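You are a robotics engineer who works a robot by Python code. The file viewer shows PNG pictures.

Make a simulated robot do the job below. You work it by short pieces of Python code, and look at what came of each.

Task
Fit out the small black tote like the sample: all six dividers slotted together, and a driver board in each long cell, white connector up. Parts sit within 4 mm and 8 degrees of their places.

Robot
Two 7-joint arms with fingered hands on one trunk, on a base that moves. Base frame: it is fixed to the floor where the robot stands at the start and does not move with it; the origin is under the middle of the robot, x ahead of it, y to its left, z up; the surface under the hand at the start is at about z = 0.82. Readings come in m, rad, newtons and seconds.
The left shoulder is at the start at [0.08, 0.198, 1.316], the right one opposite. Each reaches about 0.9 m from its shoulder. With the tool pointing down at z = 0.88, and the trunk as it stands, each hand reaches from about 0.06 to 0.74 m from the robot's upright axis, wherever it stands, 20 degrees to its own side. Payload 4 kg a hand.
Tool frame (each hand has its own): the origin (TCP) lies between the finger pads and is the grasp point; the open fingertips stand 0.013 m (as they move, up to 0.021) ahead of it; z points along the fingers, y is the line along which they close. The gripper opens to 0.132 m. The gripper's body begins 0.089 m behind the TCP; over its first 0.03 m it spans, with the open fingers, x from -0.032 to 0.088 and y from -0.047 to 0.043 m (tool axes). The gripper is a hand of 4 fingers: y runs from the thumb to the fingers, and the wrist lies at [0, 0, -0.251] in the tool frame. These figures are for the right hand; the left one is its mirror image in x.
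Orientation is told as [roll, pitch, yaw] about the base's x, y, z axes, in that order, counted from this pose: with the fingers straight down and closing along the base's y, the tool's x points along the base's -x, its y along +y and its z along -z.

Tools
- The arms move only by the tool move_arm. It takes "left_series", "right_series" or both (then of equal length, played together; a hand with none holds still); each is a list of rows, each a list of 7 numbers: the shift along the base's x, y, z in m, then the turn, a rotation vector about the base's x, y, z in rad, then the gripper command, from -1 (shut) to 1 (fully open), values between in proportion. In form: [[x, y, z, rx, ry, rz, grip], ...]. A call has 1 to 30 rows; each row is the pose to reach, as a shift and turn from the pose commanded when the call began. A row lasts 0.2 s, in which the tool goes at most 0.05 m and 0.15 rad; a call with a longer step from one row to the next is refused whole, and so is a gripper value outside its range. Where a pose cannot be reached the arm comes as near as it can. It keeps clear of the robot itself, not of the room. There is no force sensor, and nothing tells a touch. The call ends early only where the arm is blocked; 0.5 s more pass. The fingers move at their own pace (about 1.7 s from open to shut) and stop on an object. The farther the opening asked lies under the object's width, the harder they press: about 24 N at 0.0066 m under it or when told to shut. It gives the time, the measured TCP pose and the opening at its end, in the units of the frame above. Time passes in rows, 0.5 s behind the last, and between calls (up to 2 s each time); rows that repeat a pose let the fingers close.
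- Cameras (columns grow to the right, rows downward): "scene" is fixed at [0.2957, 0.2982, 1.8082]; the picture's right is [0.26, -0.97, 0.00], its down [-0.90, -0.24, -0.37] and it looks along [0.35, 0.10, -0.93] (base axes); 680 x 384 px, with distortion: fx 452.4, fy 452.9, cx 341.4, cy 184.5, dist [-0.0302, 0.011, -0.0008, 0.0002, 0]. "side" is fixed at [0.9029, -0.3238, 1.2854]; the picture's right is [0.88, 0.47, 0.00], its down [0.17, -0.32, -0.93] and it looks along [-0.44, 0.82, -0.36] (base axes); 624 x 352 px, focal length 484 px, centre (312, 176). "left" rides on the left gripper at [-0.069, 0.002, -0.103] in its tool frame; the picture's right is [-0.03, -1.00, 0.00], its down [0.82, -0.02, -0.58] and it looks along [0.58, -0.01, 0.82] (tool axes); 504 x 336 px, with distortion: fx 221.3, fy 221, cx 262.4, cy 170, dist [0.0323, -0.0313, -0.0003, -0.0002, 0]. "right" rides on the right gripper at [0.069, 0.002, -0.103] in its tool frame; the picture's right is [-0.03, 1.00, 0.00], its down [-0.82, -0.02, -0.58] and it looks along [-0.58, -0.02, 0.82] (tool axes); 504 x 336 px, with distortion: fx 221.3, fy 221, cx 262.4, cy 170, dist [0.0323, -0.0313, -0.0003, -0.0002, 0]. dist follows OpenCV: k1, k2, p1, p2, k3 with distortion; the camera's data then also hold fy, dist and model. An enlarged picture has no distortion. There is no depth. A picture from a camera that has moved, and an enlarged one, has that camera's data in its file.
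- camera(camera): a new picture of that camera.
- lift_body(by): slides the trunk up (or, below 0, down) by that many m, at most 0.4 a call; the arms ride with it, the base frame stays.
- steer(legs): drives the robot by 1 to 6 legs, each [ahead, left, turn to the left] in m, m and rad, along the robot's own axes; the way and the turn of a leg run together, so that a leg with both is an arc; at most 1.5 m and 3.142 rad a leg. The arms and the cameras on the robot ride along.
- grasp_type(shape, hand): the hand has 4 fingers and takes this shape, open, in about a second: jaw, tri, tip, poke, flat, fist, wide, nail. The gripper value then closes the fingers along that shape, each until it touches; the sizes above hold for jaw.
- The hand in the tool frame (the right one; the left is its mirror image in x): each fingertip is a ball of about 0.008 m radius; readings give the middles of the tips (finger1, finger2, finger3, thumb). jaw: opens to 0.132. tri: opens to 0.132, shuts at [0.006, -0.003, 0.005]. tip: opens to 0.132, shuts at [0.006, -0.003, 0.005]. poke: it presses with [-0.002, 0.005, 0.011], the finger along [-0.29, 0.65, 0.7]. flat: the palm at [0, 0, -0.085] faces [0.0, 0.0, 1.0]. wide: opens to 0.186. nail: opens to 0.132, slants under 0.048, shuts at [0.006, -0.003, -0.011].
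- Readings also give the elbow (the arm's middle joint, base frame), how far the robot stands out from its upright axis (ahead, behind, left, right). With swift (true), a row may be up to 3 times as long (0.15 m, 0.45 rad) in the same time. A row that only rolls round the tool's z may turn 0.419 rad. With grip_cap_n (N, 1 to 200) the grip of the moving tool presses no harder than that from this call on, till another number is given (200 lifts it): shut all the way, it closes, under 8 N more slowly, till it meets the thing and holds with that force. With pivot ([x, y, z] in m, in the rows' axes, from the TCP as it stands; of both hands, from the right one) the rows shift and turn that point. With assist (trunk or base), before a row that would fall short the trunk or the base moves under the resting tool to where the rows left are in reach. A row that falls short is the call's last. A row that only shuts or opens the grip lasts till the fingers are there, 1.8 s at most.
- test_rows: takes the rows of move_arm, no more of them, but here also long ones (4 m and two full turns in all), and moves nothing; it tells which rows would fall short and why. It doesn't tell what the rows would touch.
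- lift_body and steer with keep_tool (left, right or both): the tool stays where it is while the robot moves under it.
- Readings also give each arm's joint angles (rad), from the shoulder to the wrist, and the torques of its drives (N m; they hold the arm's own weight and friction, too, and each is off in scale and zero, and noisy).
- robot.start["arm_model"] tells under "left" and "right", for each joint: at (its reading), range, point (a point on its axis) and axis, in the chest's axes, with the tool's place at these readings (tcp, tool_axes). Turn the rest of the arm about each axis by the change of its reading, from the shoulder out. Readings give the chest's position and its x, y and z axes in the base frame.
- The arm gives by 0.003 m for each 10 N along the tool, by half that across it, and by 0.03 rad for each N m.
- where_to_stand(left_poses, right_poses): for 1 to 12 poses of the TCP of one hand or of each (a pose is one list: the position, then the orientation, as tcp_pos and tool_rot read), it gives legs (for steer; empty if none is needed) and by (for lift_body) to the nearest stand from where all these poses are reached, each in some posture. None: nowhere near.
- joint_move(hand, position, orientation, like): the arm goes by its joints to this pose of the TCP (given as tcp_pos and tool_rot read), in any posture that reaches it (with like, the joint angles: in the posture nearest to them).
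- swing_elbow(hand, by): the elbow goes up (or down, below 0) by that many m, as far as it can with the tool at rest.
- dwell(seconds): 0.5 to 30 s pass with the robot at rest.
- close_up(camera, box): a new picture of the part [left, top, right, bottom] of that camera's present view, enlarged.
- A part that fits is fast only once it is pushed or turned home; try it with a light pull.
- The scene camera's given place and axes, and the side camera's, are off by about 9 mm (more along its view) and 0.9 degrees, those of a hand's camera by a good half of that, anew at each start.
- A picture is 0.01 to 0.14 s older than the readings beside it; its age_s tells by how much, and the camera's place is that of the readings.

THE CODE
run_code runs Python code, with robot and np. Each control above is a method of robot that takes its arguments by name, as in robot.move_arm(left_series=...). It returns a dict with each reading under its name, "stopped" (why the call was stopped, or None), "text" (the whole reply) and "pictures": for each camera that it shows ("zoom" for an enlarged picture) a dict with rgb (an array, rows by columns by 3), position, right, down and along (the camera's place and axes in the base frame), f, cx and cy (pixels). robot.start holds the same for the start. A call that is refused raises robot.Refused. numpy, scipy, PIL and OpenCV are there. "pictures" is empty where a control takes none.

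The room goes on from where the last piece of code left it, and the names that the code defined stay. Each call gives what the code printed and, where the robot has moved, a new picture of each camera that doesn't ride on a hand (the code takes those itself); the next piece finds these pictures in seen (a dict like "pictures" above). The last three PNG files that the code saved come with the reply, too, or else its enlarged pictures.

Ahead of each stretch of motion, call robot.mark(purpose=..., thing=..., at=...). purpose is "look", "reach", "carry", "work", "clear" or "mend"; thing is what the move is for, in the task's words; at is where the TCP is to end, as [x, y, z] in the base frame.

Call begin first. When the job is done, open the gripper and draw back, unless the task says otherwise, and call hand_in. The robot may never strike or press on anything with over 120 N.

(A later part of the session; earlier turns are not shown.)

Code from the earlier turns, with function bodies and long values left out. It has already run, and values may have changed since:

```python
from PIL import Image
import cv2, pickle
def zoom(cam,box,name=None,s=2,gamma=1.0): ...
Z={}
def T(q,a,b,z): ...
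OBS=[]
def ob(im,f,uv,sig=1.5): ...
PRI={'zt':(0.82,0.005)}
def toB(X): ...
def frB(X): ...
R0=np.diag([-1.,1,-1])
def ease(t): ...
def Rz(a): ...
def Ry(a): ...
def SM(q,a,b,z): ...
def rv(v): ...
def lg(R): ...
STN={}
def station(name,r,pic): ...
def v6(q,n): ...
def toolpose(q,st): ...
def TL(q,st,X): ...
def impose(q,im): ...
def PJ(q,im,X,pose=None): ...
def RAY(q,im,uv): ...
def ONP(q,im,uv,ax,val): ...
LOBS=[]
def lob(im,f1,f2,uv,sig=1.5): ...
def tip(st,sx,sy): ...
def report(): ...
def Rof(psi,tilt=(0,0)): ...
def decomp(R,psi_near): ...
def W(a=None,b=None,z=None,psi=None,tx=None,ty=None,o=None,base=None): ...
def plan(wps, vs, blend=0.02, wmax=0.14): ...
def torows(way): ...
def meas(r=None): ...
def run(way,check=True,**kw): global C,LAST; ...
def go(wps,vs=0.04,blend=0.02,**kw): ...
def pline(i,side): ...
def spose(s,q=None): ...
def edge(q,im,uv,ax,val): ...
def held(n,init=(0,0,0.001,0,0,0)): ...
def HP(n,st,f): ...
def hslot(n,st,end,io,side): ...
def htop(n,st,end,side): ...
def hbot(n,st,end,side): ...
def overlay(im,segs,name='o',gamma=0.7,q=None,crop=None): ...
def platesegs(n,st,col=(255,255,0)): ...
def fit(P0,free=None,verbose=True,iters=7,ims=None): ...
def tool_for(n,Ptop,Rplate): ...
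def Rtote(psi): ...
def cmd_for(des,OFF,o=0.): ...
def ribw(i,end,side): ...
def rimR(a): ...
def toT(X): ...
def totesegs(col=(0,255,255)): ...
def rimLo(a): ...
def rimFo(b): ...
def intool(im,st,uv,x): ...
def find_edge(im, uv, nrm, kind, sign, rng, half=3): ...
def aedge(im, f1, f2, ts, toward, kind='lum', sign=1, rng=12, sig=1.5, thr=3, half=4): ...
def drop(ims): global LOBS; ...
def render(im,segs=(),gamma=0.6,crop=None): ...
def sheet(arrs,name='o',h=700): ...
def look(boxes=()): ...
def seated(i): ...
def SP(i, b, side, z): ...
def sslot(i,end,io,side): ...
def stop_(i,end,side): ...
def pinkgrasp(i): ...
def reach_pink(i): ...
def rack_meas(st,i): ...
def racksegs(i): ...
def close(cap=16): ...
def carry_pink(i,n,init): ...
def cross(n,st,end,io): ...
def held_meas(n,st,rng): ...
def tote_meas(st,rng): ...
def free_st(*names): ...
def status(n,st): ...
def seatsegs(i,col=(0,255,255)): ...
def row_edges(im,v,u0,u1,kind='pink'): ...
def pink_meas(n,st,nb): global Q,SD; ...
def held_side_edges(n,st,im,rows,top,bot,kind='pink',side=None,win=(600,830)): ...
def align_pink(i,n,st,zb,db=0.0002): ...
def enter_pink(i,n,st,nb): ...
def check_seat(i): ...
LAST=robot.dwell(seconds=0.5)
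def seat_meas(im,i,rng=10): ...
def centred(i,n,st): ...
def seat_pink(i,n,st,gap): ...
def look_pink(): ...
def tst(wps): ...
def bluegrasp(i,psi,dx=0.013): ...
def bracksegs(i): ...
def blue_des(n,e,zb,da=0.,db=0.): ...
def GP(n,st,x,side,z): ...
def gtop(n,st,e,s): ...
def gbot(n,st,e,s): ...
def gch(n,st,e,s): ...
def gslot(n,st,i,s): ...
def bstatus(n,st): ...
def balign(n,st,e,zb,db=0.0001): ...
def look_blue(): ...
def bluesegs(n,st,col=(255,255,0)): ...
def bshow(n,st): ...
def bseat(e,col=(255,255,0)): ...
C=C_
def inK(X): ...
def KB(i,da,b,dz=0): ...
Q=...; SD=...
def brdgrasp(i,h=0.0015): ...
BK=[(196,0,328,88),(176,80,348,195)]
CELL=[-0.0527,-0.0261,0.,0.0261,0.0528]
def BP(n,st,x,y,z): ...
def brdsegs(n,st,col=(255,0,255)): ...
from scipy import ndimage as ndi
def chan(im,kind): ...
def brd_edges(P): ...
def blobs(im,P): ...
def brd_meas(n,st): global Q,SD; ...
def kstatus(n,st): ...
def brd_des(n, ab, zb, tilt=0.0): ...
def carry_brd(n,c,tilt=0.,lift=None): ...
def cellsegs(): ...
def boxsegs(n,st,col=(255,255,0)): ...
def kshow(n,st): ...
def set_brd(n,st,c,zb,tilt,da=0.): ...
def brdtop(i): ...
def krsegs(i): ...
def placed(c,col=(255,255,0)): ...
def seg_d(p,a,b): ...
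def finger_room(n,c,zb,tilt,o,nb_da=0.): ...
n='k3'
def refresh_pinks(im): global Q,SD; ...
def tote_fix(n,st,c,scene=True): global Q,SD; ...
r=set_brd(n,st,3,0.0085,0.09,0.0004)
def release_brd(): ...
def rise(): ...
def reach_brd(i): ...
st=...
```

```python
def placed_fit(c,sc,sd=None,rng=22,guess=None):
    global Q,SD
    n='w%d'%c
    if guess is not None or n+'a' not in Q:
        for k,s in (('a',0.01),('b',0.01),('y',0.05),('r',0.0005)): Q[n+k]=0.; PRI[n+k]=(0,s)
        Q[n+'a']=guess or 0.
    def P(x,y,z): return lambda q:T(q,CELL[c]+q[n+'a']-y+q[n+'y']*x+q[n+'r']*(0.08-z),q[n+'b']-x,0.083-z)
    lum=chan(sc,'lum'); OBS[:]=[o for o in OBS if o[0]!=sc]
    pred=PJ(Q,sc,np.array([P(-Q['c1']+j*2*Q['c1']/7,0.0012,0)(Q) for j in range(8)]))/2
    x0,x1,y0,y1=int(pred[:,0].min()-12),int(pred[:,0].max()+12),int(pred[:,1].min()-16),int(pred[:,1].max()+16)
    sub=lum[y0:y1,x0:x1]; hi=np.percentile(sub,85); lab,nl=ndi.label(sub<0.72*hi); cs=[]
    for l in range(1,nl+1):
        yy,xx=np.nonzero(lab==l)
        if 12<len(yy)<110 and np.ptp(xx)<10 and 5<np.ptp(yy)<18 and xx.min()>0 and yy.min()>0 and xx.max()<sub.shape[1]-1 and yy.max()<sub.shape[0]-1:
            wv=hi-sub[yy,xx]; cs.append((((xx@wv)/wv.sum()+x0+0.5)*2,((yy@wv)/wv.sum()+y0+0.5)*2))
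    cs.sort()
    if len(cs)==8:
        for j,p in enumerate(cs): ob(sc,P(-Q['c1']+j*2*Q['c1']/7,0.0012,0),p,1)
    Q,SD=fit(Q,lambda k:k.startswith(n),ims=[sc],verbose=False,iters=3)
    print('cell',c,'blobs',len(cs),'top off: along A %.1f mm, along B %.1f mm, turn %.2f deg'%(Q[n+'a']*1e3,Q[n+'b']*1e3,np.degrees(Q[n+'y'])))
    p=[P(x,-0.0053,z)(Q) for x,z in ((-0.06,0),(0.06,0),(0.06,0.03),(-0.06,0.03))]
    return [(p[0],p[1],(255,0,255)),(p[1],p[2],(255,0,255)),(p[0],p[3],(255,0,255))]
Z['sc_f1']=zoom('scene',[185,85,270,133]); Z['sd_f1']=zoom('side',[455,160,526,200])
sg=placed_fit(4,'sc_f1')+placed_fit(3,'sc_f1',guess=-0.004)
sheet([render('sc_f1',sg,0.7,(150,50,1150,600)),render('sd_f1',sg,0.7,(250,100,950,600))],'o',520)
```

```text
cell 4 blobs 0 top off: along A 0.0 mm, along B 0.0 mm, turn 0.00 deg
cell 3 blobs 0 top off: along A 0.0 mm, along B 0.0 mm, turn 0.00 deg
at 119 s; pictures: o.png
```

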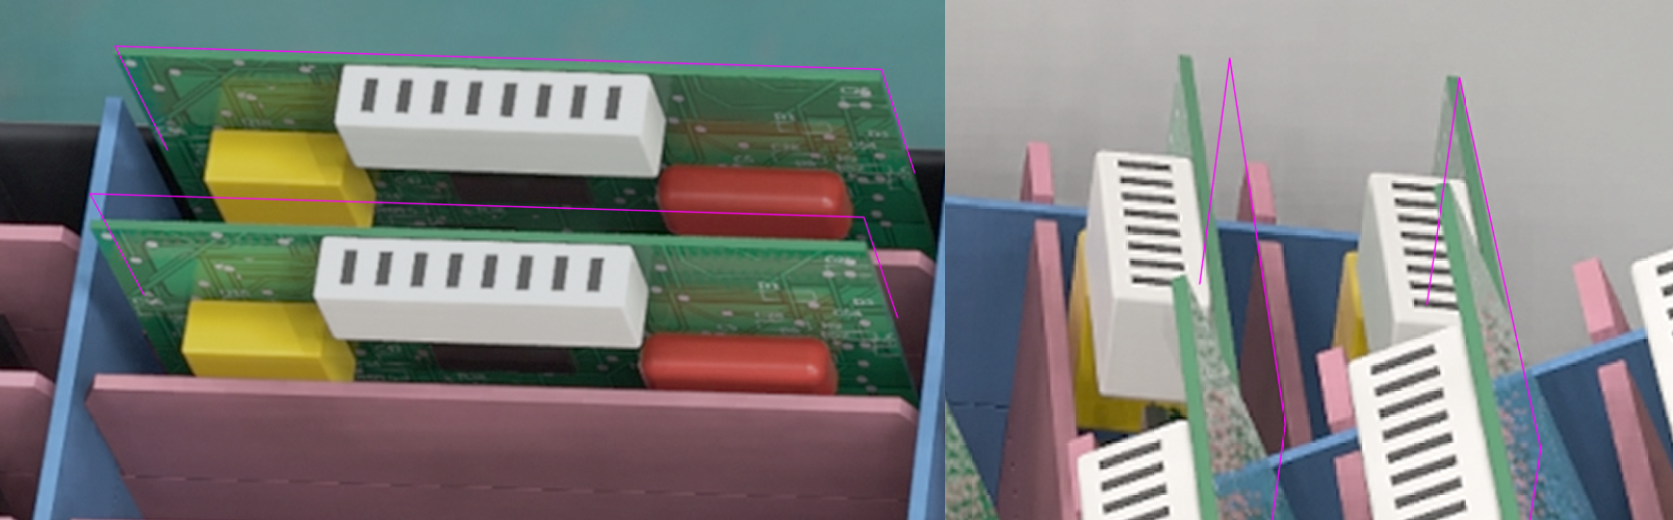

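```python
def placed_fit(c,sc,guess=None):
    global Q,SD
    n='w%d'%c
    if guess is not None or n+'a' not in Q:
        for k,s in (('a',0.01),('b',0.01),('y',0.05),('r',0.0005)): Q[n+k]=0.; PRI[n+k]=(0,s)
        Q[n+'a']=guess or 0.
    P=PB(c); lum=chan(sc,'lum'); OBS[:]=[o for o in OBS if o[0]!=sc]
    pred=PJ(Q,sc,np.array([P(-Q['c1']+j*2*Q['c1']/7,0.0012,0)(Q) for j in range(8)]))/2; sp=abs(pred[1,0]-pred[0,0])
    x0,x1,y0,y1=int(pred[:,0].min()-0.9*sp),int(pred[:,0].max()+0.9*sp),int(pred[:,1].min()-1.3*sp),int(pred[:,1].max()+1.3*sp)
    sub=lum[y0:y1,x0:x1]; hi=np.percentile(sub,85); lab,nl=ndi.label(sub<0.72*hi); cs=[]
    for l in range(1,nl+1):
        yy,xx=np.nonzero(lab==l)
        if 0.15*sp*sp<len(yy)<0.7*sp*sp and np.ptp(xx)<0.7*sp and 0.5*sp<np.ptp(yy)<1.3*sp and xx.min()>0 and yy.min()>0 and xx.max()<sub.shape[1]-1 and yy.max()<sub.shape[0]-1:
            wv=hi-sub[yy,xx]; cs.append((((xx@wv)/wv.sum()+x0+0.5)*2,((yy@wv)/wv.sum()+y0+0.5)*2))
    cs.sort()
    if len(cs)==8:
        for j,p in enumerate(cs): ob(sc,P(-Q['c1']+j*2*Q['c1']/7,0.0012,0),p,1)
        Q,SD=fit(Q,lambda k:k.startswith(n),ims=[sc],verbose=False,iters=3)
    print('cell',c,'blobs',len(cs),'top off: along A %.1f mm, along B %.1f mm, turn %.2f deg'%(Q[n+'a']*1e3,Q[n+'b']*1e3,np.degrees(Q[n+'y'])))
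    return wsegs(c)
def PB(c):
    n='w%d'%c
    return lambda x,y,z:(lambda q:T(q,CELL[c]+q[n+'a']-y+q[n+'y']*x+q[n+'r']*(0.08-z),q[n+'b']-x,0.083-z))
def wsegs(c,col=(255,0,255)):
    p=[PB(c)(x,-0.0053,z)(Q) for x,z in ((-0.06,0),(0.06,0),(0.06,0.03),(-0.06,0.03))]; return [(p[0],p[1],col),(p[1],p[2],col),(p[0],p[3],col)]
placed_fit(4,'sc_f1',0.); placed_fit(3,'sc_f1',-0.005)
def far_ball(a,z,tilt,o=0.019):
    R=Rz(Q['tyaw'])@Ry(-tilt)@Rz(np.radians(-270))@R0
    p=T(Q,a,0,z)-R@np.array([0,-(o/2+0.008),0.0052]); psi,tl=decomp(R,-270); return np.r_[toB(p),psi,tl]
def room_at(des,a_nb,o):
    R=Rof(des[3],des[4:6]); p=R.T@(T(Q,a_nb,0,0.083)-frB(des[:3])); p=np.array([-p[1],p[2]])*1000; yb=o*500+8
    return round(float(min(seg_d(p,np.array([yb,5.2]),np.array([yb+17.3,-10.9]))-8.2, seg_d(p,np.array([yb+0.7,15.3]),np.array([yb+6.3,11.])))),1)
a_b=CELL[3]+Q['w3a']+0.0061; a_nb=CELL[4]+Q['w4a']-0.0063; print(a_b,a_nb)
for dz in (0.002,0.003,0.004): print(dz,room_at(far_ball(a_b+0.0087,0.083+dz,0.115),a_nb,0.019))
OFFT=np.array([0.0003,-0.0006,-0.0003,-0.14,0.,0.006])
w=cmd_for(far_ball(a_b+0.0087,0.083+0.011,0.115),OFFT,0.019); print(w.round(4))
if abs(Q['w3a']+0.005)<0.0015:
    robot.mark(purpose='mend',thing='driver board',at=[float(x) for x in frB(w[:3])])
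    go([W(z=0.932),W(b=C[1]+0.06,z=0.935),W(a=0.745,b=0.45,z=0.938,ty=-0.04,base=w),W(z=0.930,base=w),w],[0.012,0.035,0.045,0.035,0.008],blend=[0.008,0.02,0.06,0.006])
    st=look(BK); k=st[1:]
    E=brd_edges(PB(3)); sg=[(a(Q),b(Q),(255,0,255)) for a,b in E.values()]+cellsegs()
    sheet([render('l_%sa'%k,sg,0.7,(300,150,1300,996)),render('l_%sb'%k,sg,0.7,(300,0,1300,996))],'o',560)
```

```text
cell 4 blobs 8 top off: along A -1.0 mm, along B 0.1 mm, turn -0.18 deg
cell 3 blobs 8 top off: along A -5.2 mm, along B -0.7 mm, turn 0.14 deg
0.02704643260996656 0.045487593443466014
0.002 0.5
0.003 1.2
0.004 1.8
[   0.8913    0.5021    0.9181 -269.8749   -0.       -0.121     0.019 ]
t 124.1 rows 18 cmd [   0.8913    0.5021    0.9181 -269.8749   -0.       -0.121     0.019 ] meas-cmd [ 0.0006 -0.0014  0.0013  0.0318 -0.0037  0.004   0.0004] open 0.0194
s47 pose [0.8931 0.5001 0.9187] -269.75 [-0.0028 -0.117 ]
at 124 s; pictures: scene, side, o.png
```

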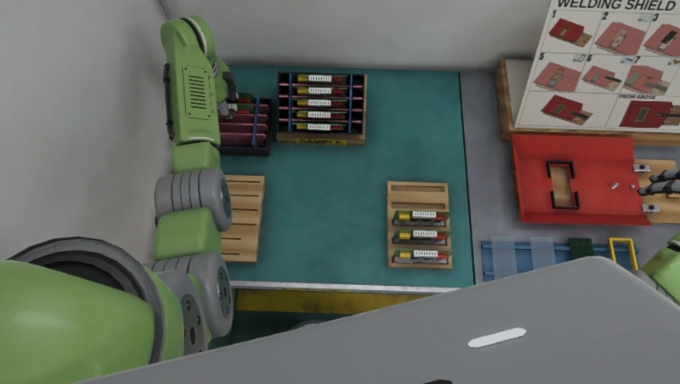

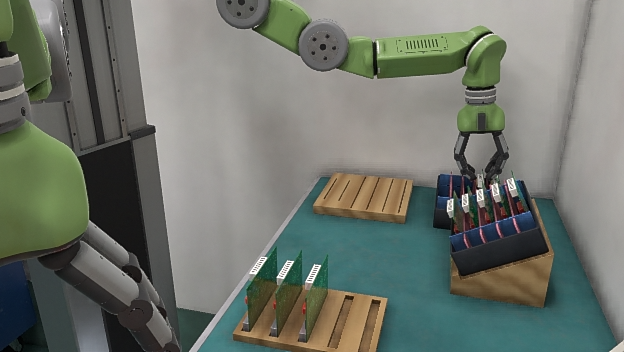

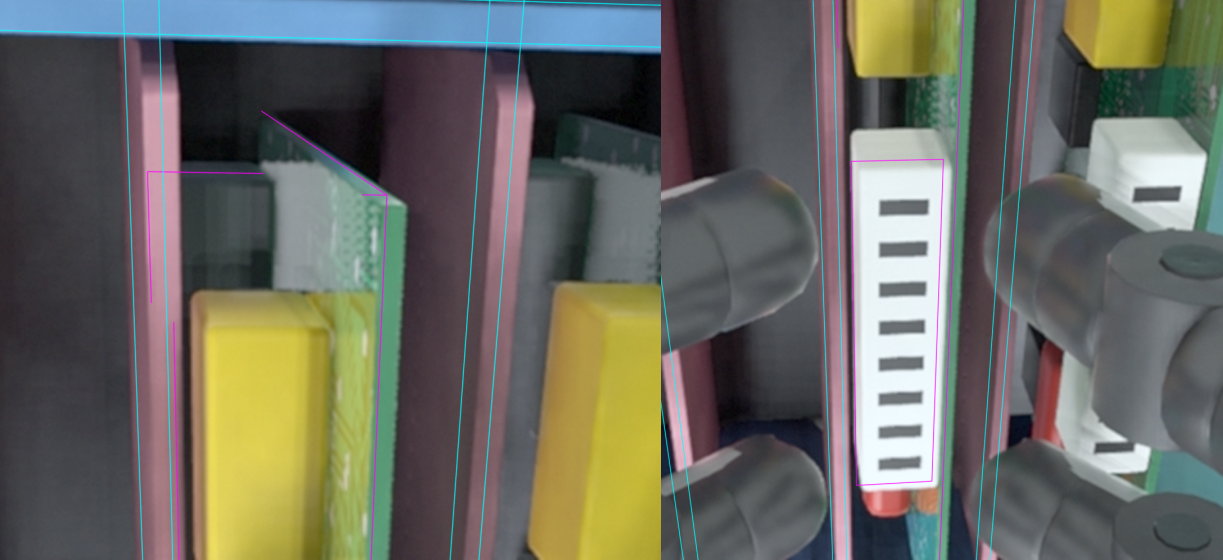

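```python
def fix_on_placed(st,c,free_board=False):
    global Q,SD
    k=st[1:]; a,b='l_%sa'%k,'l_%sb'%k; P=PB(c); E=brd_edges(P)
    OBS[:]=[o for o in OBS if o[0] not in (a,b)]
    cs,pred=blobs(b,P); print('blobs',len(cs))
    for j,p in enumerate(cs):
        jj=j if len(cs)==8 else int(np.argmin(np.abs(pred[:,1]-p[1]))); ob(b,P(-Q['c1']+jj*2*Q['c1']/7,0.0012,0),p,1.5)
    fr=(lambda kk:free_st(st)(kk) or (free_board and kk.startswith('w%d'%c)))
    for it,rng in enumerate((38,14,10)):
        drop([a,b])
        if it or free_board:
            aedge(a,*E['yel_front'],[0.15,0.35,0.55],(1,0),'yellow',1,rng,3)
        if it: aedge(a,*E['pcb_back'],[0.03,0.08,0.13],(1,0),'green',-1,rng,2)
        for i in (c-1,c):
            if 0<=i<4 and (i==c-1 or c==0): aedge(a,stop_(i,-1,-1),stop_(i,1,-1),[0.7,0.74,0.78,0.81],(1,0),'red',1,rng,3)
        bl=lambda x:(lambda q:T(q,x,q['pS']-q['pT']/2,q['fl']+q['pH']))
        aedge(a,bl(CELL[c]-0.008),bl(CELL[c]+0.008),[0.1,0.5,0.9],(0,1),'blue',-1,rng,4,thr=5)
        Q,SD=fit(Q,fr,verbose=it==2,ims=[a,b],iters=4)
    print('off',(spose(st)-STN[st]['C'][:6]).round(4),{kk:round(float(Q[kk]),4) for kk in Q if kk.startswith('w%d'%c)})
    sg=[(f(Q),g(Q),(255,0,255)) for f,g in E.values()]+cellsegs()
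    sheet([render(a,sg,0.6,(300,150,1300,996)),render(b,sg,0.7,(300,0,1300,996))],'o',520)
fix_on_placed(st,3)
print('far ball',toT(TL(Q,st,[0,-0.0177,0.0052])).round(4),'back edge',round(a_b,4),LAST['left_fingertips'])
OFF=spose(st)-STN[st]['C'][:6]
w1=cmd_for(far_ball(a_b+0.0084,0.083+0.0035,0.115),OFF,0.019); w1[3:6]=C[3:6]; print((w1-C).round(4))
```

```text
blobs 8
cost 8.0 29
off [ 0.0009 -0.0016 -0.0008  0.2362 -0.0046  0.0065] {'w3a': -0.0052, 'w3b': -0.0007, 'w3y': 0.0024, 'w3r': -0.0}
far ball [ 0.0365 -0.0009  0.0936] back edge 0.027 [[-0.018, 0.0172, 0.0048], [0.0176, 0.017, 0.0043], [0.0183, -0.0164, 0.0055], [-0.0178, -0.0169, 0.0046]]
[-0.0009  0.001  -0.007   0.      0.      0.      0.    ]
at 124 s; pictures: o.png
```

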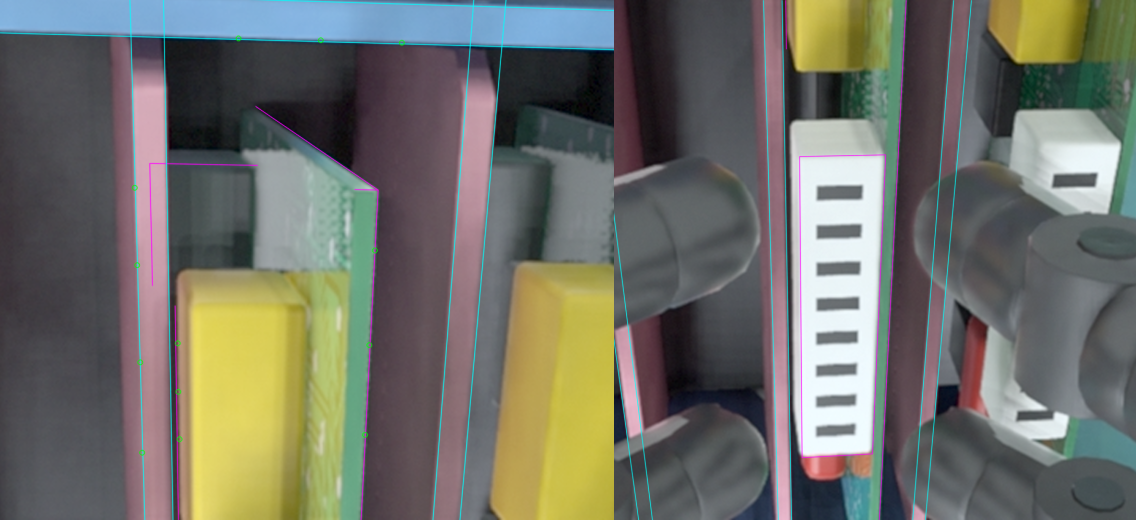

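```python
w1[0]+=0.0005
w2=W(a=w1[0]-0.0050,z=w1[2]-0.0015,base=w1)
robot.mark(purpose='mend',thing='driver board',at=[float(x) for x in frB(w2[:3])])
go([w1,w2],[0.004,0.0016],blend=0.0006)
st=look(BK); k=st[1:]
Q['w3a']=-0.001; Q['w3r']=-0.10; PRI['w3r']=(-0.1,0.05)
fix_on_placed(st,3,True)
Z['sd_f2']=zoom('side',[455,160,526,200]); sheet([render('sd_f2',wsegs(3)+wsegs(4),0.7,(250,50,950,600))],'p',400)
```

```text
t 125.6 rows 6 cmd [   0.8859    0.503     0.9095 -269.8749   -0.       -0.121     0.019 ] meas-cmd [ 0.0015 -0.0008  0.0008  0.1464 -0.0034  0.004   0.    ] open 0.019
s48 pose [0.8879 0.502  0.9106] -269.67 [-0.0032 -0.1165]
blobs 8
cost 2.7 29
off [ 0.0018 -0.0012 -0.0003  0.22   -0.0025  0.0045] {'w3a': -0.0014, 'w3b': -0.0015, 'w3y': -0.0008, 'w3r': -0.0827}
at 126 s; pictures: scene, side, o.png, p.png
```

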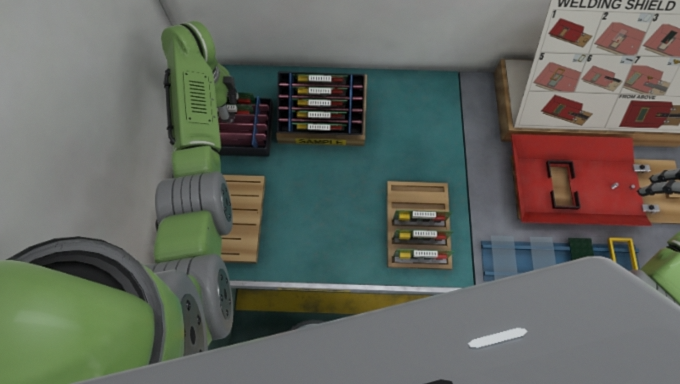

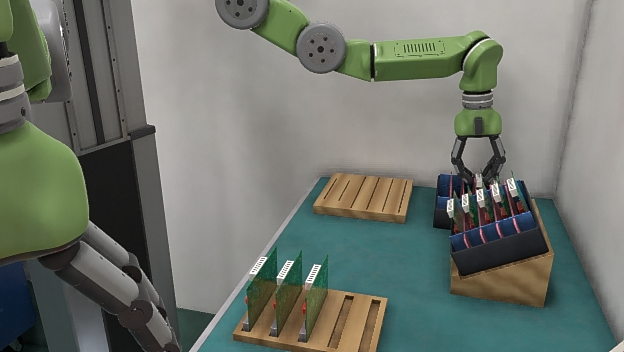

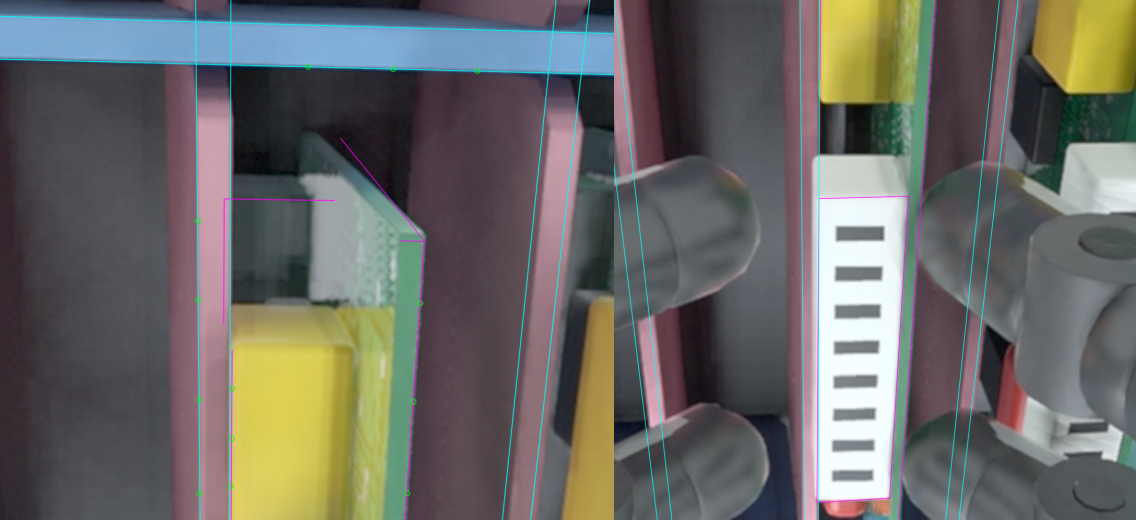

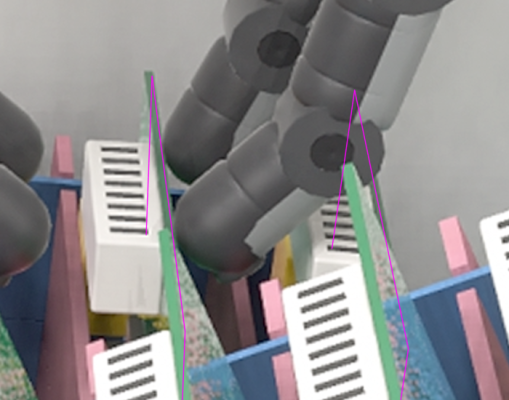

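```python
def bright(im,crop,g=0.35,k=2):
    a=render(im,[],1.0,crop).astype(float); a=np.clip((a/ max(np.percentile(a,90),1))**0.6,0,1)*255
    return cv2.resize(a.astype(np.uint8),None,fx=k,fy=k,interpolation=cv2.INTER_CUBIC)
Image.fromarray(np.hstack([bright('l_47a',(560,260,900,560)),bright('l_48a',(640,300,980,600))])).save('o.png')
```

```text
at 126 s; pictures: o.png
```

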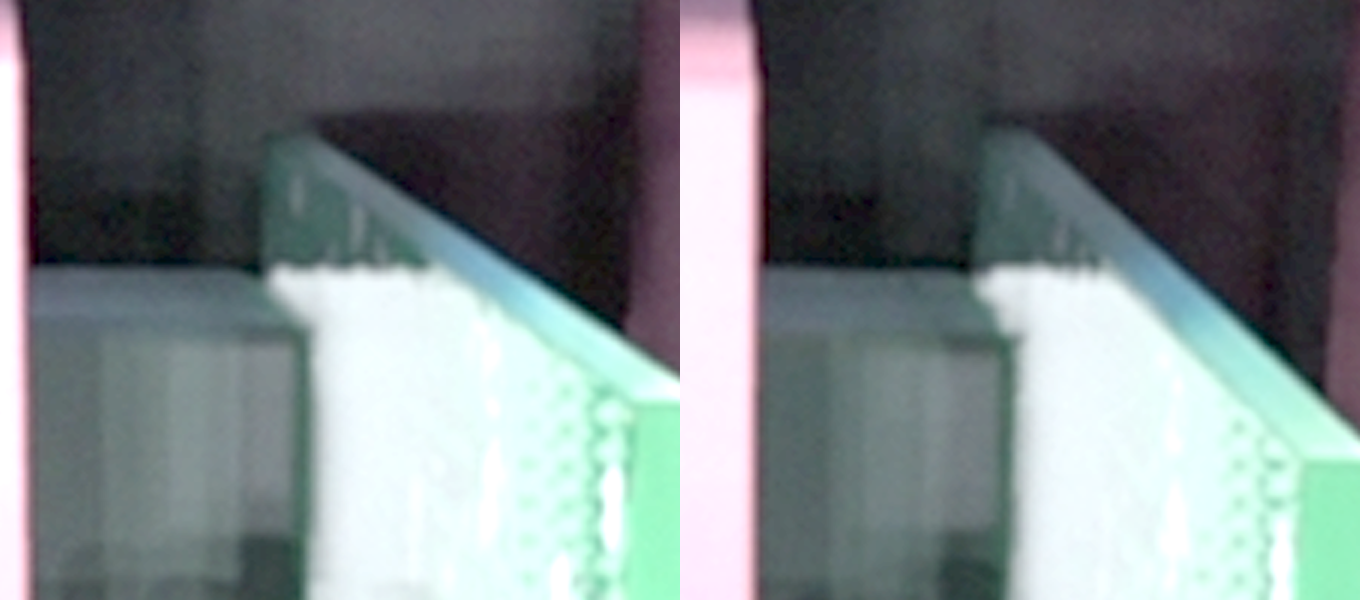

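```python
def foot(im,uv): return ((toT(frB(ONP(Q,im,uv,2,Q['zt']+0.003))))*1000).round(1)
print(foot('l_47a',(693.5,327.5)),foot('l_47a',(712.5,326.5)),foot('l_48a',(790,366.5)),foot('l_48a',(809,366)))
print('far ball',toT(TL(Q,'s48',[0,-0.017,0.0052])).round(4),'top back edge',toT(PB(3)(0,-0.0061,0)(Q)).round(4))
```

```text
[25.4 59.   3. ] [26.6 59.1  3. ] [26.6 58.9  3. ] [27.9 59.   3. ]
far ball [0.0314 0.0004 0.0854] top back edge [ 0.0242 -0.0015  0.083 ]
at 126 s; pictures: none, as the robot has not moved
```

```python
go([W(a=C[0]-0.0027,z=C[2]-0.0003)],0.0014)
st=look(BK); k=st[1:]
Q['w3a']=-0.0005; Q['w3r']=-0.125; PRI['w3r']=(-0.125,0.05)
fix_on_placed(st,3,True)
uv=PJ(Q,'l_%sa'%k,PB(3)(-0.06,-0.0053,0.08)(Q))[0].round().astype(int); cr=(uv[0]-150,uv[1]-100,uv[0]+150,uv[1]+150); print(cr)
Image.fromarray(bright('l_%sa'%k,cr)).save('p.png')
```

```text
t 127.3 rows 3 cmd [   0.8832    0.503     0.9092 -269.8749   -0.       -0.121     0.019 ] meas-cmd [-0.0005 -0.0012  0.0013  0.1395 -0.0014  0.006  -0.0001] open 0.0189
s49 pose [0.8839 0.5018 0.9108] -269.67 [-0.0017 -0.1153]
blobs 8
cost 2.8 29
off [ 0.0017 -0.0007  0.0009  0.1948 -0.0013  0.0055] {'w3a': 0.0014, 'w3b': -0.0013, 'w3y': -0.016, 'w3r': -0.1519}
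(np.int64(788), np.int64(283), np.int64(1088), np.int64(533))
at 127 s; pictures: scene, side, o.png, p.png
```

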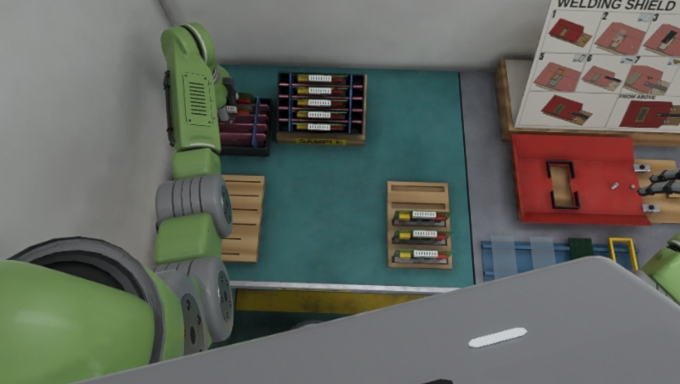

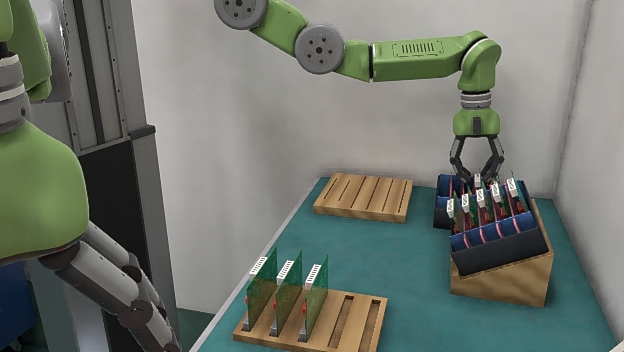

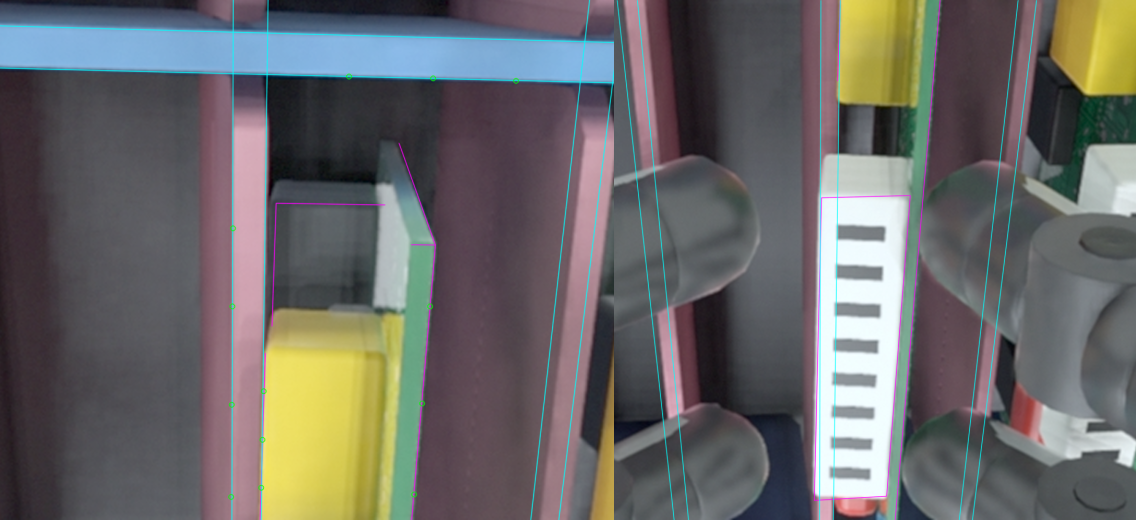

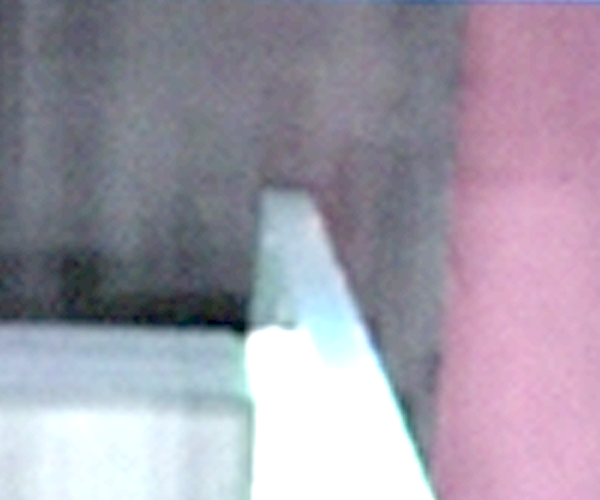

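```python
print(foot('l_49a',(788+131,283+94)),foot('l_49a',(788+155,283+94)))
fb=toT(TL(Q,st,[0,-0.017,0.0052])); print(fb.round(4))
def rel(a,z,**k): return W(a=C[0]+a-fb[0],z=C[2]+z-fb[2],**k)
def reach_brd(i,first,vs,bl):
    w=brdgrasp(i,0.0025); w[6]=0.019
    robot.mark(purpose='reach',thing='driver board',at=[float(x) for x in frB(w[:3])])
    wps=first+[W(a=min(0.745,C[0]-0.09),b=0.44,z=0.937,base=w),W(b=w[1]+0.04,z=0.933,base=w),W(z=0.928,base=w),w]
    go(wps,vs+[0.04,0.045,0.03,0.011],blend=bl+[0.06,0.02,0.008])
    st=look(BK); k=st[1:]; Z['sc_t'+k]=zoom('scene',[178,84,284,144])
    sg=sum([placed_fit(c,'sc_t'+k,0.) for c in range(i+1,5)],[]); 
    for c in range(i+1,5): pass
    sheet([render('l_%sb'%k,krsegs(i),0.8,(400,0,1000,996)),render('sc_t'+k,sum([placed(c) for c in range(i+1,5)],[]),0.7,(100,0,1200,770))],'o',480); return st
OFFK=np.array([0.0008,-0.0008,0.0,-0.05,-0.001,0.005])
st=reach_brd(2,[rel(0.0342,0.0868),rel(0.0378,0.0900),rel(0.0390,0.095),rel(0.0385,0.110,ty=-0.06)],[0.0028,0.0028,0.004,0.012],[0.001,0.001,0.002,0.005])
```

```text
[32.5 59.   3. ] [34.1 59.1  3. ]
[0.0286 0.0009 0.0863]
t 132.8 rows 22 cmd [   0.6467    0.0499    0.9062 -269.9455    0.001    -0.005     0.019 ] meas-cmd [-0.0003 -0.0002  0.0012  0.0319 -0.006   0.003  -0.0009] open 0.0181
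s50 pose [0.6477 0.0495 0.9073] -269.88 [-0.0034 -0.0006]
cell 3 blobs 8 top off: along A 0.2 mm, along B -0.7 mm, turn -0.73 deg
cell 4 blobs 8 top off: along A -1.0 mm, along B 0.1 mm, turn -0.35 deg
at 133 s; pictures: scene, side, o.png
```

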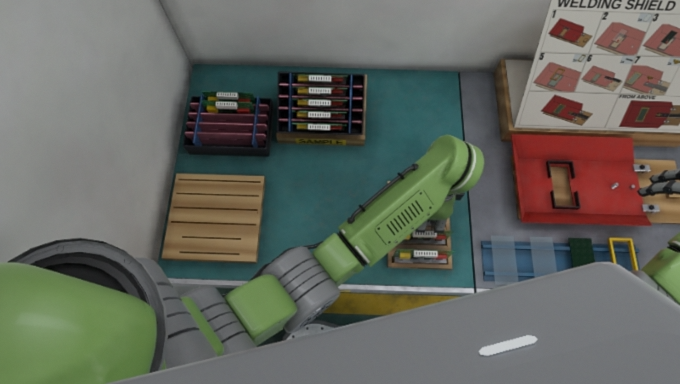

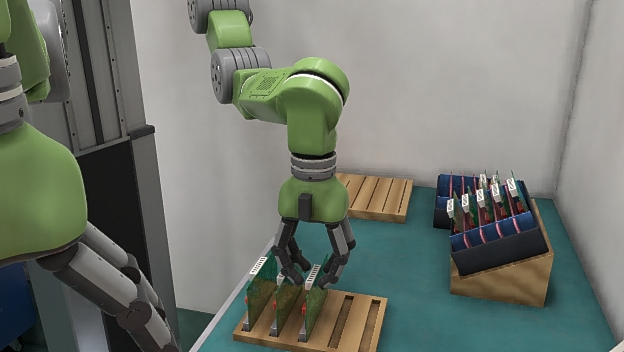

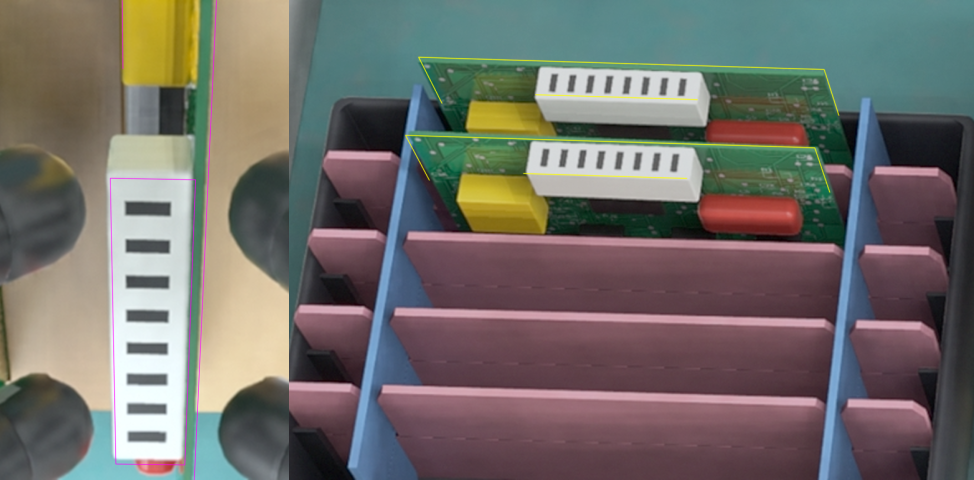

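```python
def pregrasp(n,st,h=0.0027):
    held(n,(0.,0.,0.003,0.,0.,0.)); brd_meas(n,st); c=v6(Q,n+'_')
    i=int(n[1]); zrel=0.5*(c[2]+toB(STN[st]['p'])[2]-brdtop(i)[2]); dz=h-zrel; da=-(c[1]-0.0002)
    print('top under TCP',round(zrel,4),'dz',round(dz,4),'da',round(da,4))
    way=[]
    if abs(dz)>0.0007 or abs(da)>0.0012: way=[W(z=C[2]+dz,a=C[0]+da)]
    way.append(W(o=0,base=way[-1] if way else C)); run(way,check=False,grip_cap_n=16)
    c[1]=0.0001; c[2]=0.0015; c[3:]=0; held(n,tuple(c))
n='k2'; pregrasp(n,st)
OFFT=np.array([0.0005,-0.001,0.0,-0.1,0.,0.002])
st=carry_brd(n,2,lift=C[2]+0.016); brd_meas(n,st); tote_fix(n,st,2); kshow(n,st)
for tilt in (0.11,0.12): print(tilt,[(o,round(float(finger_room(n,2,0.0032,tilt,o,Q['w3a'])),1)) for o in (0.007,0.015,0.017)])
```

```text
cost 1.3 23
held [-0.      0.0004  0.0041  0.0056  0.0014  0.0013] sd [0.0006, 0.0, 0.001, 0.0046, 0.0148, 0.002]
top under TCP 0.0039 dz -0.0012 da -0.0002
t 134.2 rows 2 cmd [   0.6465    0.0499    0.905  -269.9455    0.001    -0.005     0.    ] meas-cmd [-0.0008 -0.0016  0.0017  0.0318 -0.004   0.003   0.0095] open 0.0095
t 138.9 rows 18 cmd [   0.8734    0.5024    0.9661 -269.9149    0.       -0.002     0.    ] meas-cmd [ 0.0003 -0.0022 -0.0006 -0.0563 -0.002   0.003   0.0094] open 0.0094
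s51 pose [0.8751 0.5001 0.9655] -269.96 [-0.0023  0.0012]
blobs 7
cost 1.8 21
held [-0.0002  0.0004  0.0016  0.0057  0.0127 -0.0042] sd [0.0008, 0.0, 0.0012, 0.0055, 0.0169, 0.0023]
cost 5.1 37
held [-0.0007  0.0004  0.0009  0.0074  0.0046 -0.0056]
off [ 0.0007 -0.0015  0.0003  0.0411 -0.0018  0.0039]
bottom [-0.0001  0.0596  0.0645] top [-0.0006  0.0601  0.1445]
bottom [ 0.0009 -0.0604  0.0653] top [ 0.0004 -0.0599  0.1453]
0.11 [(0.007, 2.0), (0.015, -0.7), (0.017, -1.4)]
0.12 [(0.007, 2.7), (0.015, 0.0), (0.017, -0.7)]
at 139 s; pictures: scene, side, o.png
```

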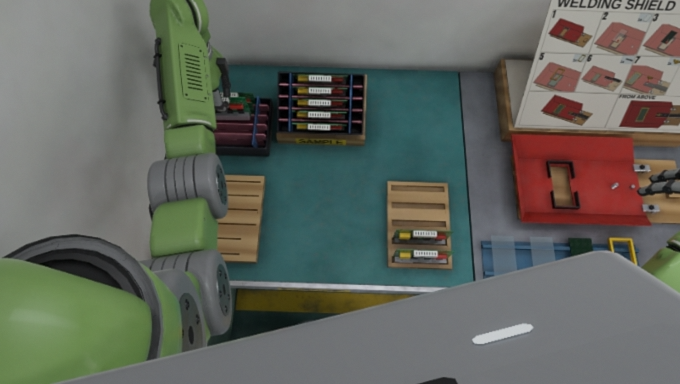

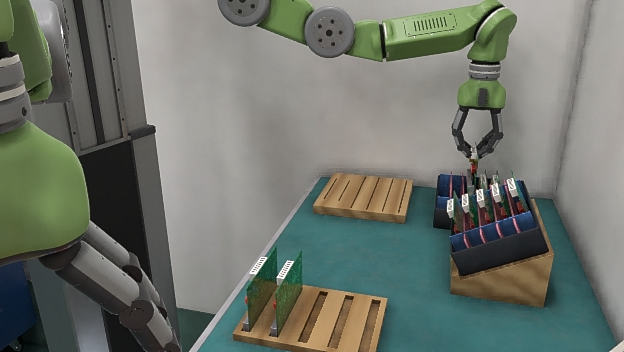

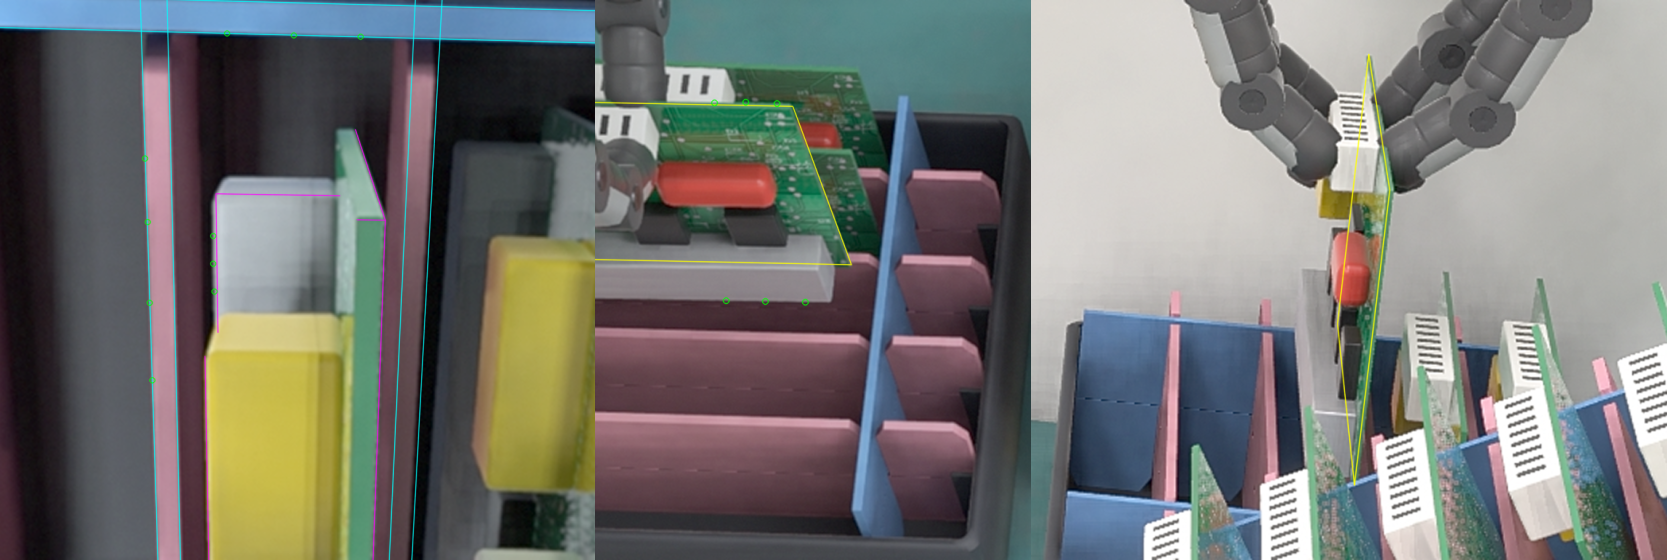

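```python
def put_brd(n,st,c,tilt=0.138,da=0.0008):
    global Q
    r=set_brd(n,st,c,0.0036,tilt,da)
    if not r: return None
    print(LAST['left_joint torques'])
    st=look(BK); k=st[1:]; Z['sd_h'+k]=zoom('side',[415,150,521,210])
    h=Q[n+'_2']; old=PRI[n+'_2']; PRI[n+'_2']=(h,0.0003); PRI[n+'_4']=(Q[n+'_4'],0.004)
    brd_meas(n,st); tote_fix(n,st,c,False)
    p=toolpose(Q,st); print('room',[room_at(spose(st),CELL[c+1]+Q['w%da'%(c+1)]-0.0063,o) for o in (0.007,0.016)])
    sheet([render('l_%sa'%k,brdsegs(n,st)+cellsegs(),0.7,(300,150,1300,996)),render('sd_h'+k,boxsegs(n,st)+wsegs(c+1),0.7,(250,50,950,604))],'o',520)
    return st
st=put_brd(n,st,2)
```

```text
t 140.8 rows 8 cmd [   0.8632    0.5023    0.9041 -270.3591    0.0064   -0.1344    0.    ] meas-cmd [ 0.0008 -0.0012  0.0009  0.1938 -0.0008  0.0054  0.0094] open 0.0094
[-1.09, 13.91, 11.94, 5.74, 0.12, -0.18, 0.03]
s52 pose [0.8648 0.5009 0.9056] -270.19 [ 0.0057 -0.1284]
cost 1.9 23
held [-0.0006  0.0003  0.0009  0.0064  0.0046 -0.0073] sd [0.0002, 0.0, 0.0002, 0.0022, 0.0034, 0.0011]
cost 7.7 32
held [-0.0006  0.0003  0.0009  0.0051  0.0049 -0.0072]
off [ 0.0013 -0.0008  0.0015  0.1967 -0.0006  0.0061]
bottom [0.0009 0.0607 0.0047] top [-0.0098  0.0606  0.084 ]
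bottom [ 0.0014 -0.0593  0.0047] top [-0.0093 -0.0594  0.084 ]
room [3.9, 0.9]
at 141 s; pictures: scene, side, o.png
```

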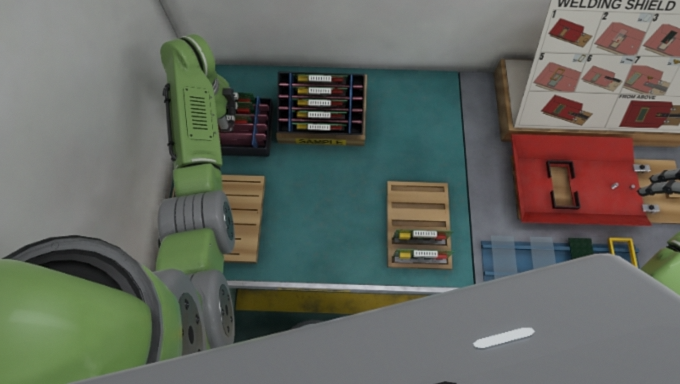

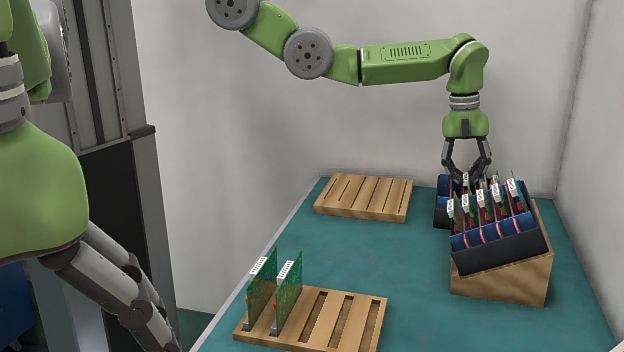

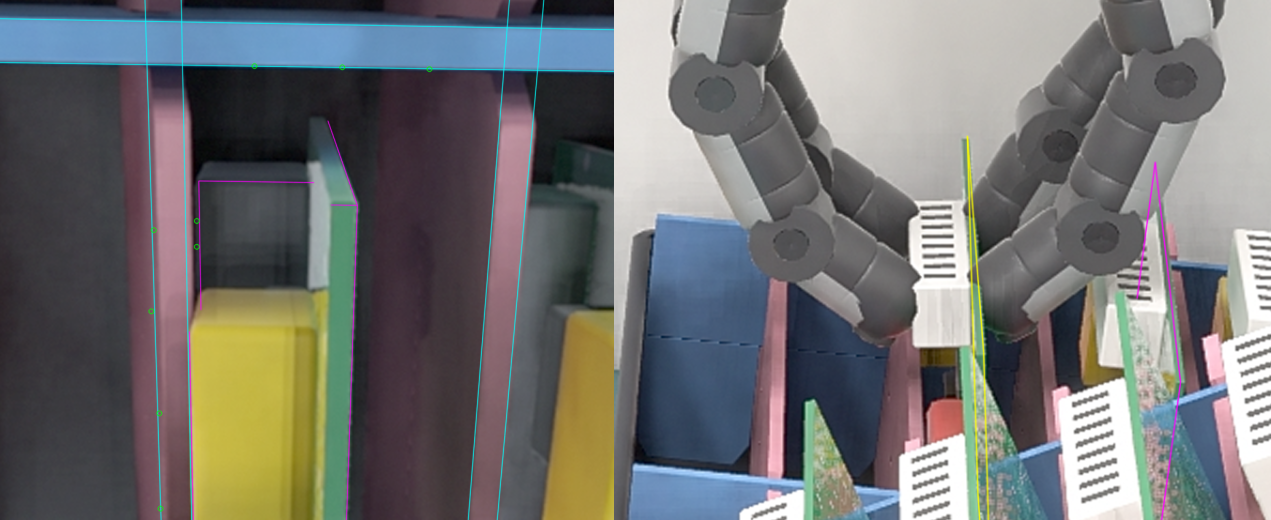

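```python
def let_go(n,st,c):
    zb=toT(BP(n,st,0,0.0063,0.08)(Q))[2]; dz=float(np.clip(0.0029-zb,-0.0015,0)); print('dz',round(dz,4))
    way=[W(z=C[2]+dz)] if dz<-0.0003 else []
    if way: run(way,check=False)
    robot.mark(purpose='clear',thing='driver board',at=[float(x) for x in frB(C[:3]+[0,0,0.02])])
    run([W(o=0.016)],check=False)
    st=look(BK); k=st[1:]; w='w%d'%c
    for kk,s,v in (('a',0.005,0.0005),('b',0.005,0),('y',0.05,0),('r',0.05,-0.11)): Q[w+kk]=v; PRI[w+kk]=(v,s)
    fix_on_placed(st,c,True); print('opening',LAST['left_opening'],'far ball',toT(TL(Q,st,[0,-(LAST['left_opening']/2+0.0078),0.0052])).round(4))
    return st
st=let_go(n,st,2)
```

```text
dz -0.001
t 141.2 rows 1 cmd [   0.8632    0.5023    0.9031 -270.3591    0.0064   -0.1344    0.    ] meas-cmd [ 0.0011 -0.0016  0.0018  0.0218 -0.0012  0.0044  0.0094] open 0.0094
t 142.1 rows 1 cmd [   0.8632    0.5023    0.9031 -270.3591    0.0064   -0.1344    0.016 ] meas-cmd [ 0.0004 -0.001   0.0014  0.0218 -0.0012  0.0044 -0.003 ] open 0.013
s53 pose [0.8649 0.5008 0.9041] -270.32 [ 0.0051 -0.1298]
blobs 8
cost 14.0 29
off [ 0.0024 -0.001  -0.      0.1181 -0.001   0.0046] {'w2a': 0.0021, 'w2b': -0.0001, 'w2y': -0.0002, 'w2r': -0.1356}
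opening 0.013 far ball [ 0.0066 -0.0003  0.0792]
at 142 s; pictures: scene, side, o.png
```

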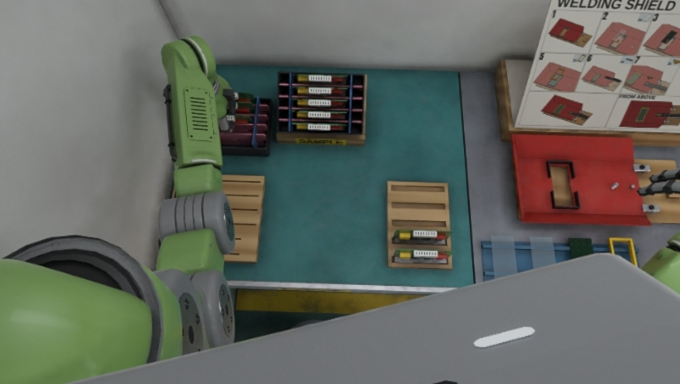

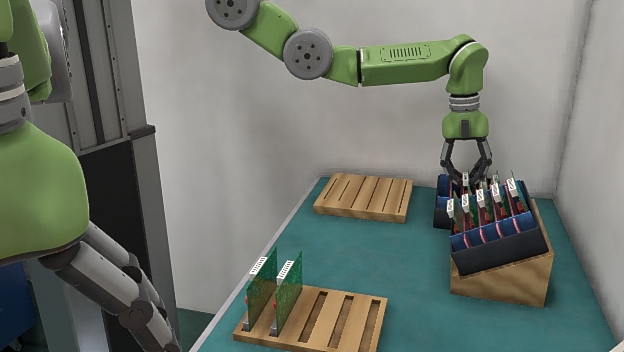

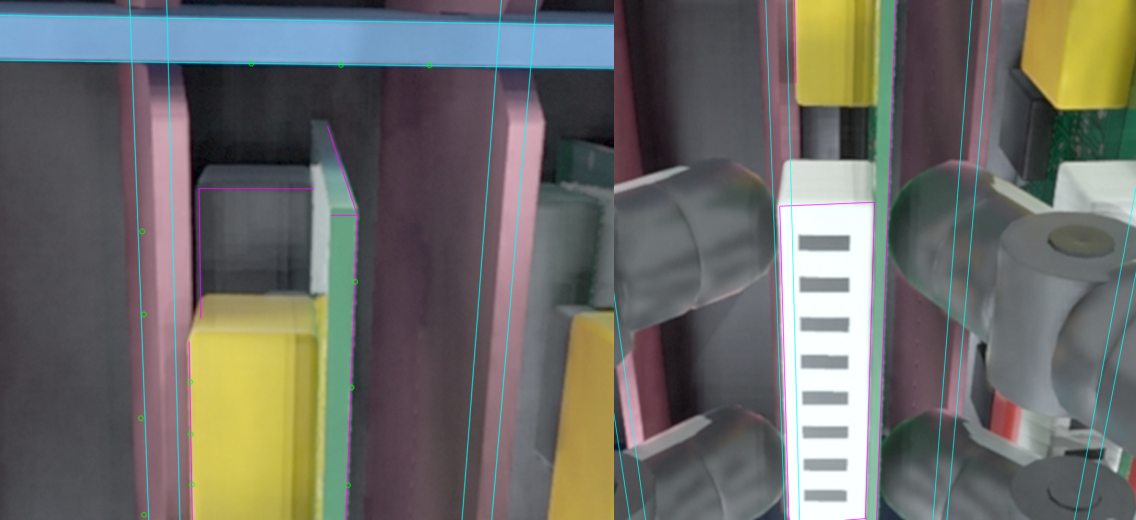

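```python
way=[W(a=C[0]-0.001,z=C[2]+0.0004,o=0.020)]
run(way,check=False)
st=look(BK); k=st[1:]; Z['sd_h'+k]=zoom('side',[415,150,521,210])
sheet([render('l_%sb'%k,[],0.7,(300,0,1300,996)),render('sd_h'+k,wsegs(3),0.7,(250,50,950,604))],'p',400)
def ease_up(c,fb):
    rel=lambda a,z,**k:W(a=C[0]+CELL[c]+a-fb[0],z=C[2]+z-fb[2],o=0.019,**k)
    return [rel(0.0085,0.0868),rel(0.0120,0.0902),rel(0.0132,0.095),rel(0.0125,0.110,ty=-0.07)],[0.0032,0.0028,0.004,0.012],[0.001,0.001,0.002,0.005]
fb=np.array([0.0066-0.0013-0.001+(LAST['left_opening']-0.013)/2,0,0.0792+0.0004+0.0004]); print(fb)
if LAST['left_opening']>0.0155: st=reach_brd(1,*ease_up(2,fb))
```

```text
t 142.9 rows 1 cmd [   0.8622    0.5023    0.9035 -270.3591    0.0064   -0.1344    0.02  ] meas-cmd [ 0.0003  0.0001  0.0004  0.0218 -0.0012  0.0044 -0.0004] open 0.0196
s54 pose [0.8632 0.5014 0.9042] -270.32 [ 0.0051 -0.1292]
[0.0076 0.     0.08  ]
t 147.7 rows 22 cmd [   0.6046    0.0499    0.9062 -269.9455    0.001    -0.005     0.019 ] meas-cmd [-0.0002 -0.0005  0.0005 -0.1975 -0.003   0.004   0.0012] open 0.0202
s55 pose [0.6056 0.0485 0.9064] -270.15 [-0.0016 -0.0013]
cell 2 blobs 8 top off: along A 0.7 mm, along B 0.8 mm, turn 0.16 deg
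cell 3 blobs 8 top off: along A 0.2 mm, along B -0.7 mm, turn -0.71 deg
cell 4 blobs 8 top off: along A -1.0 mm, along B 0.1 mm, turn -0.33 deg
at 148 s; pictures: scene, side, p.png, o.png
```

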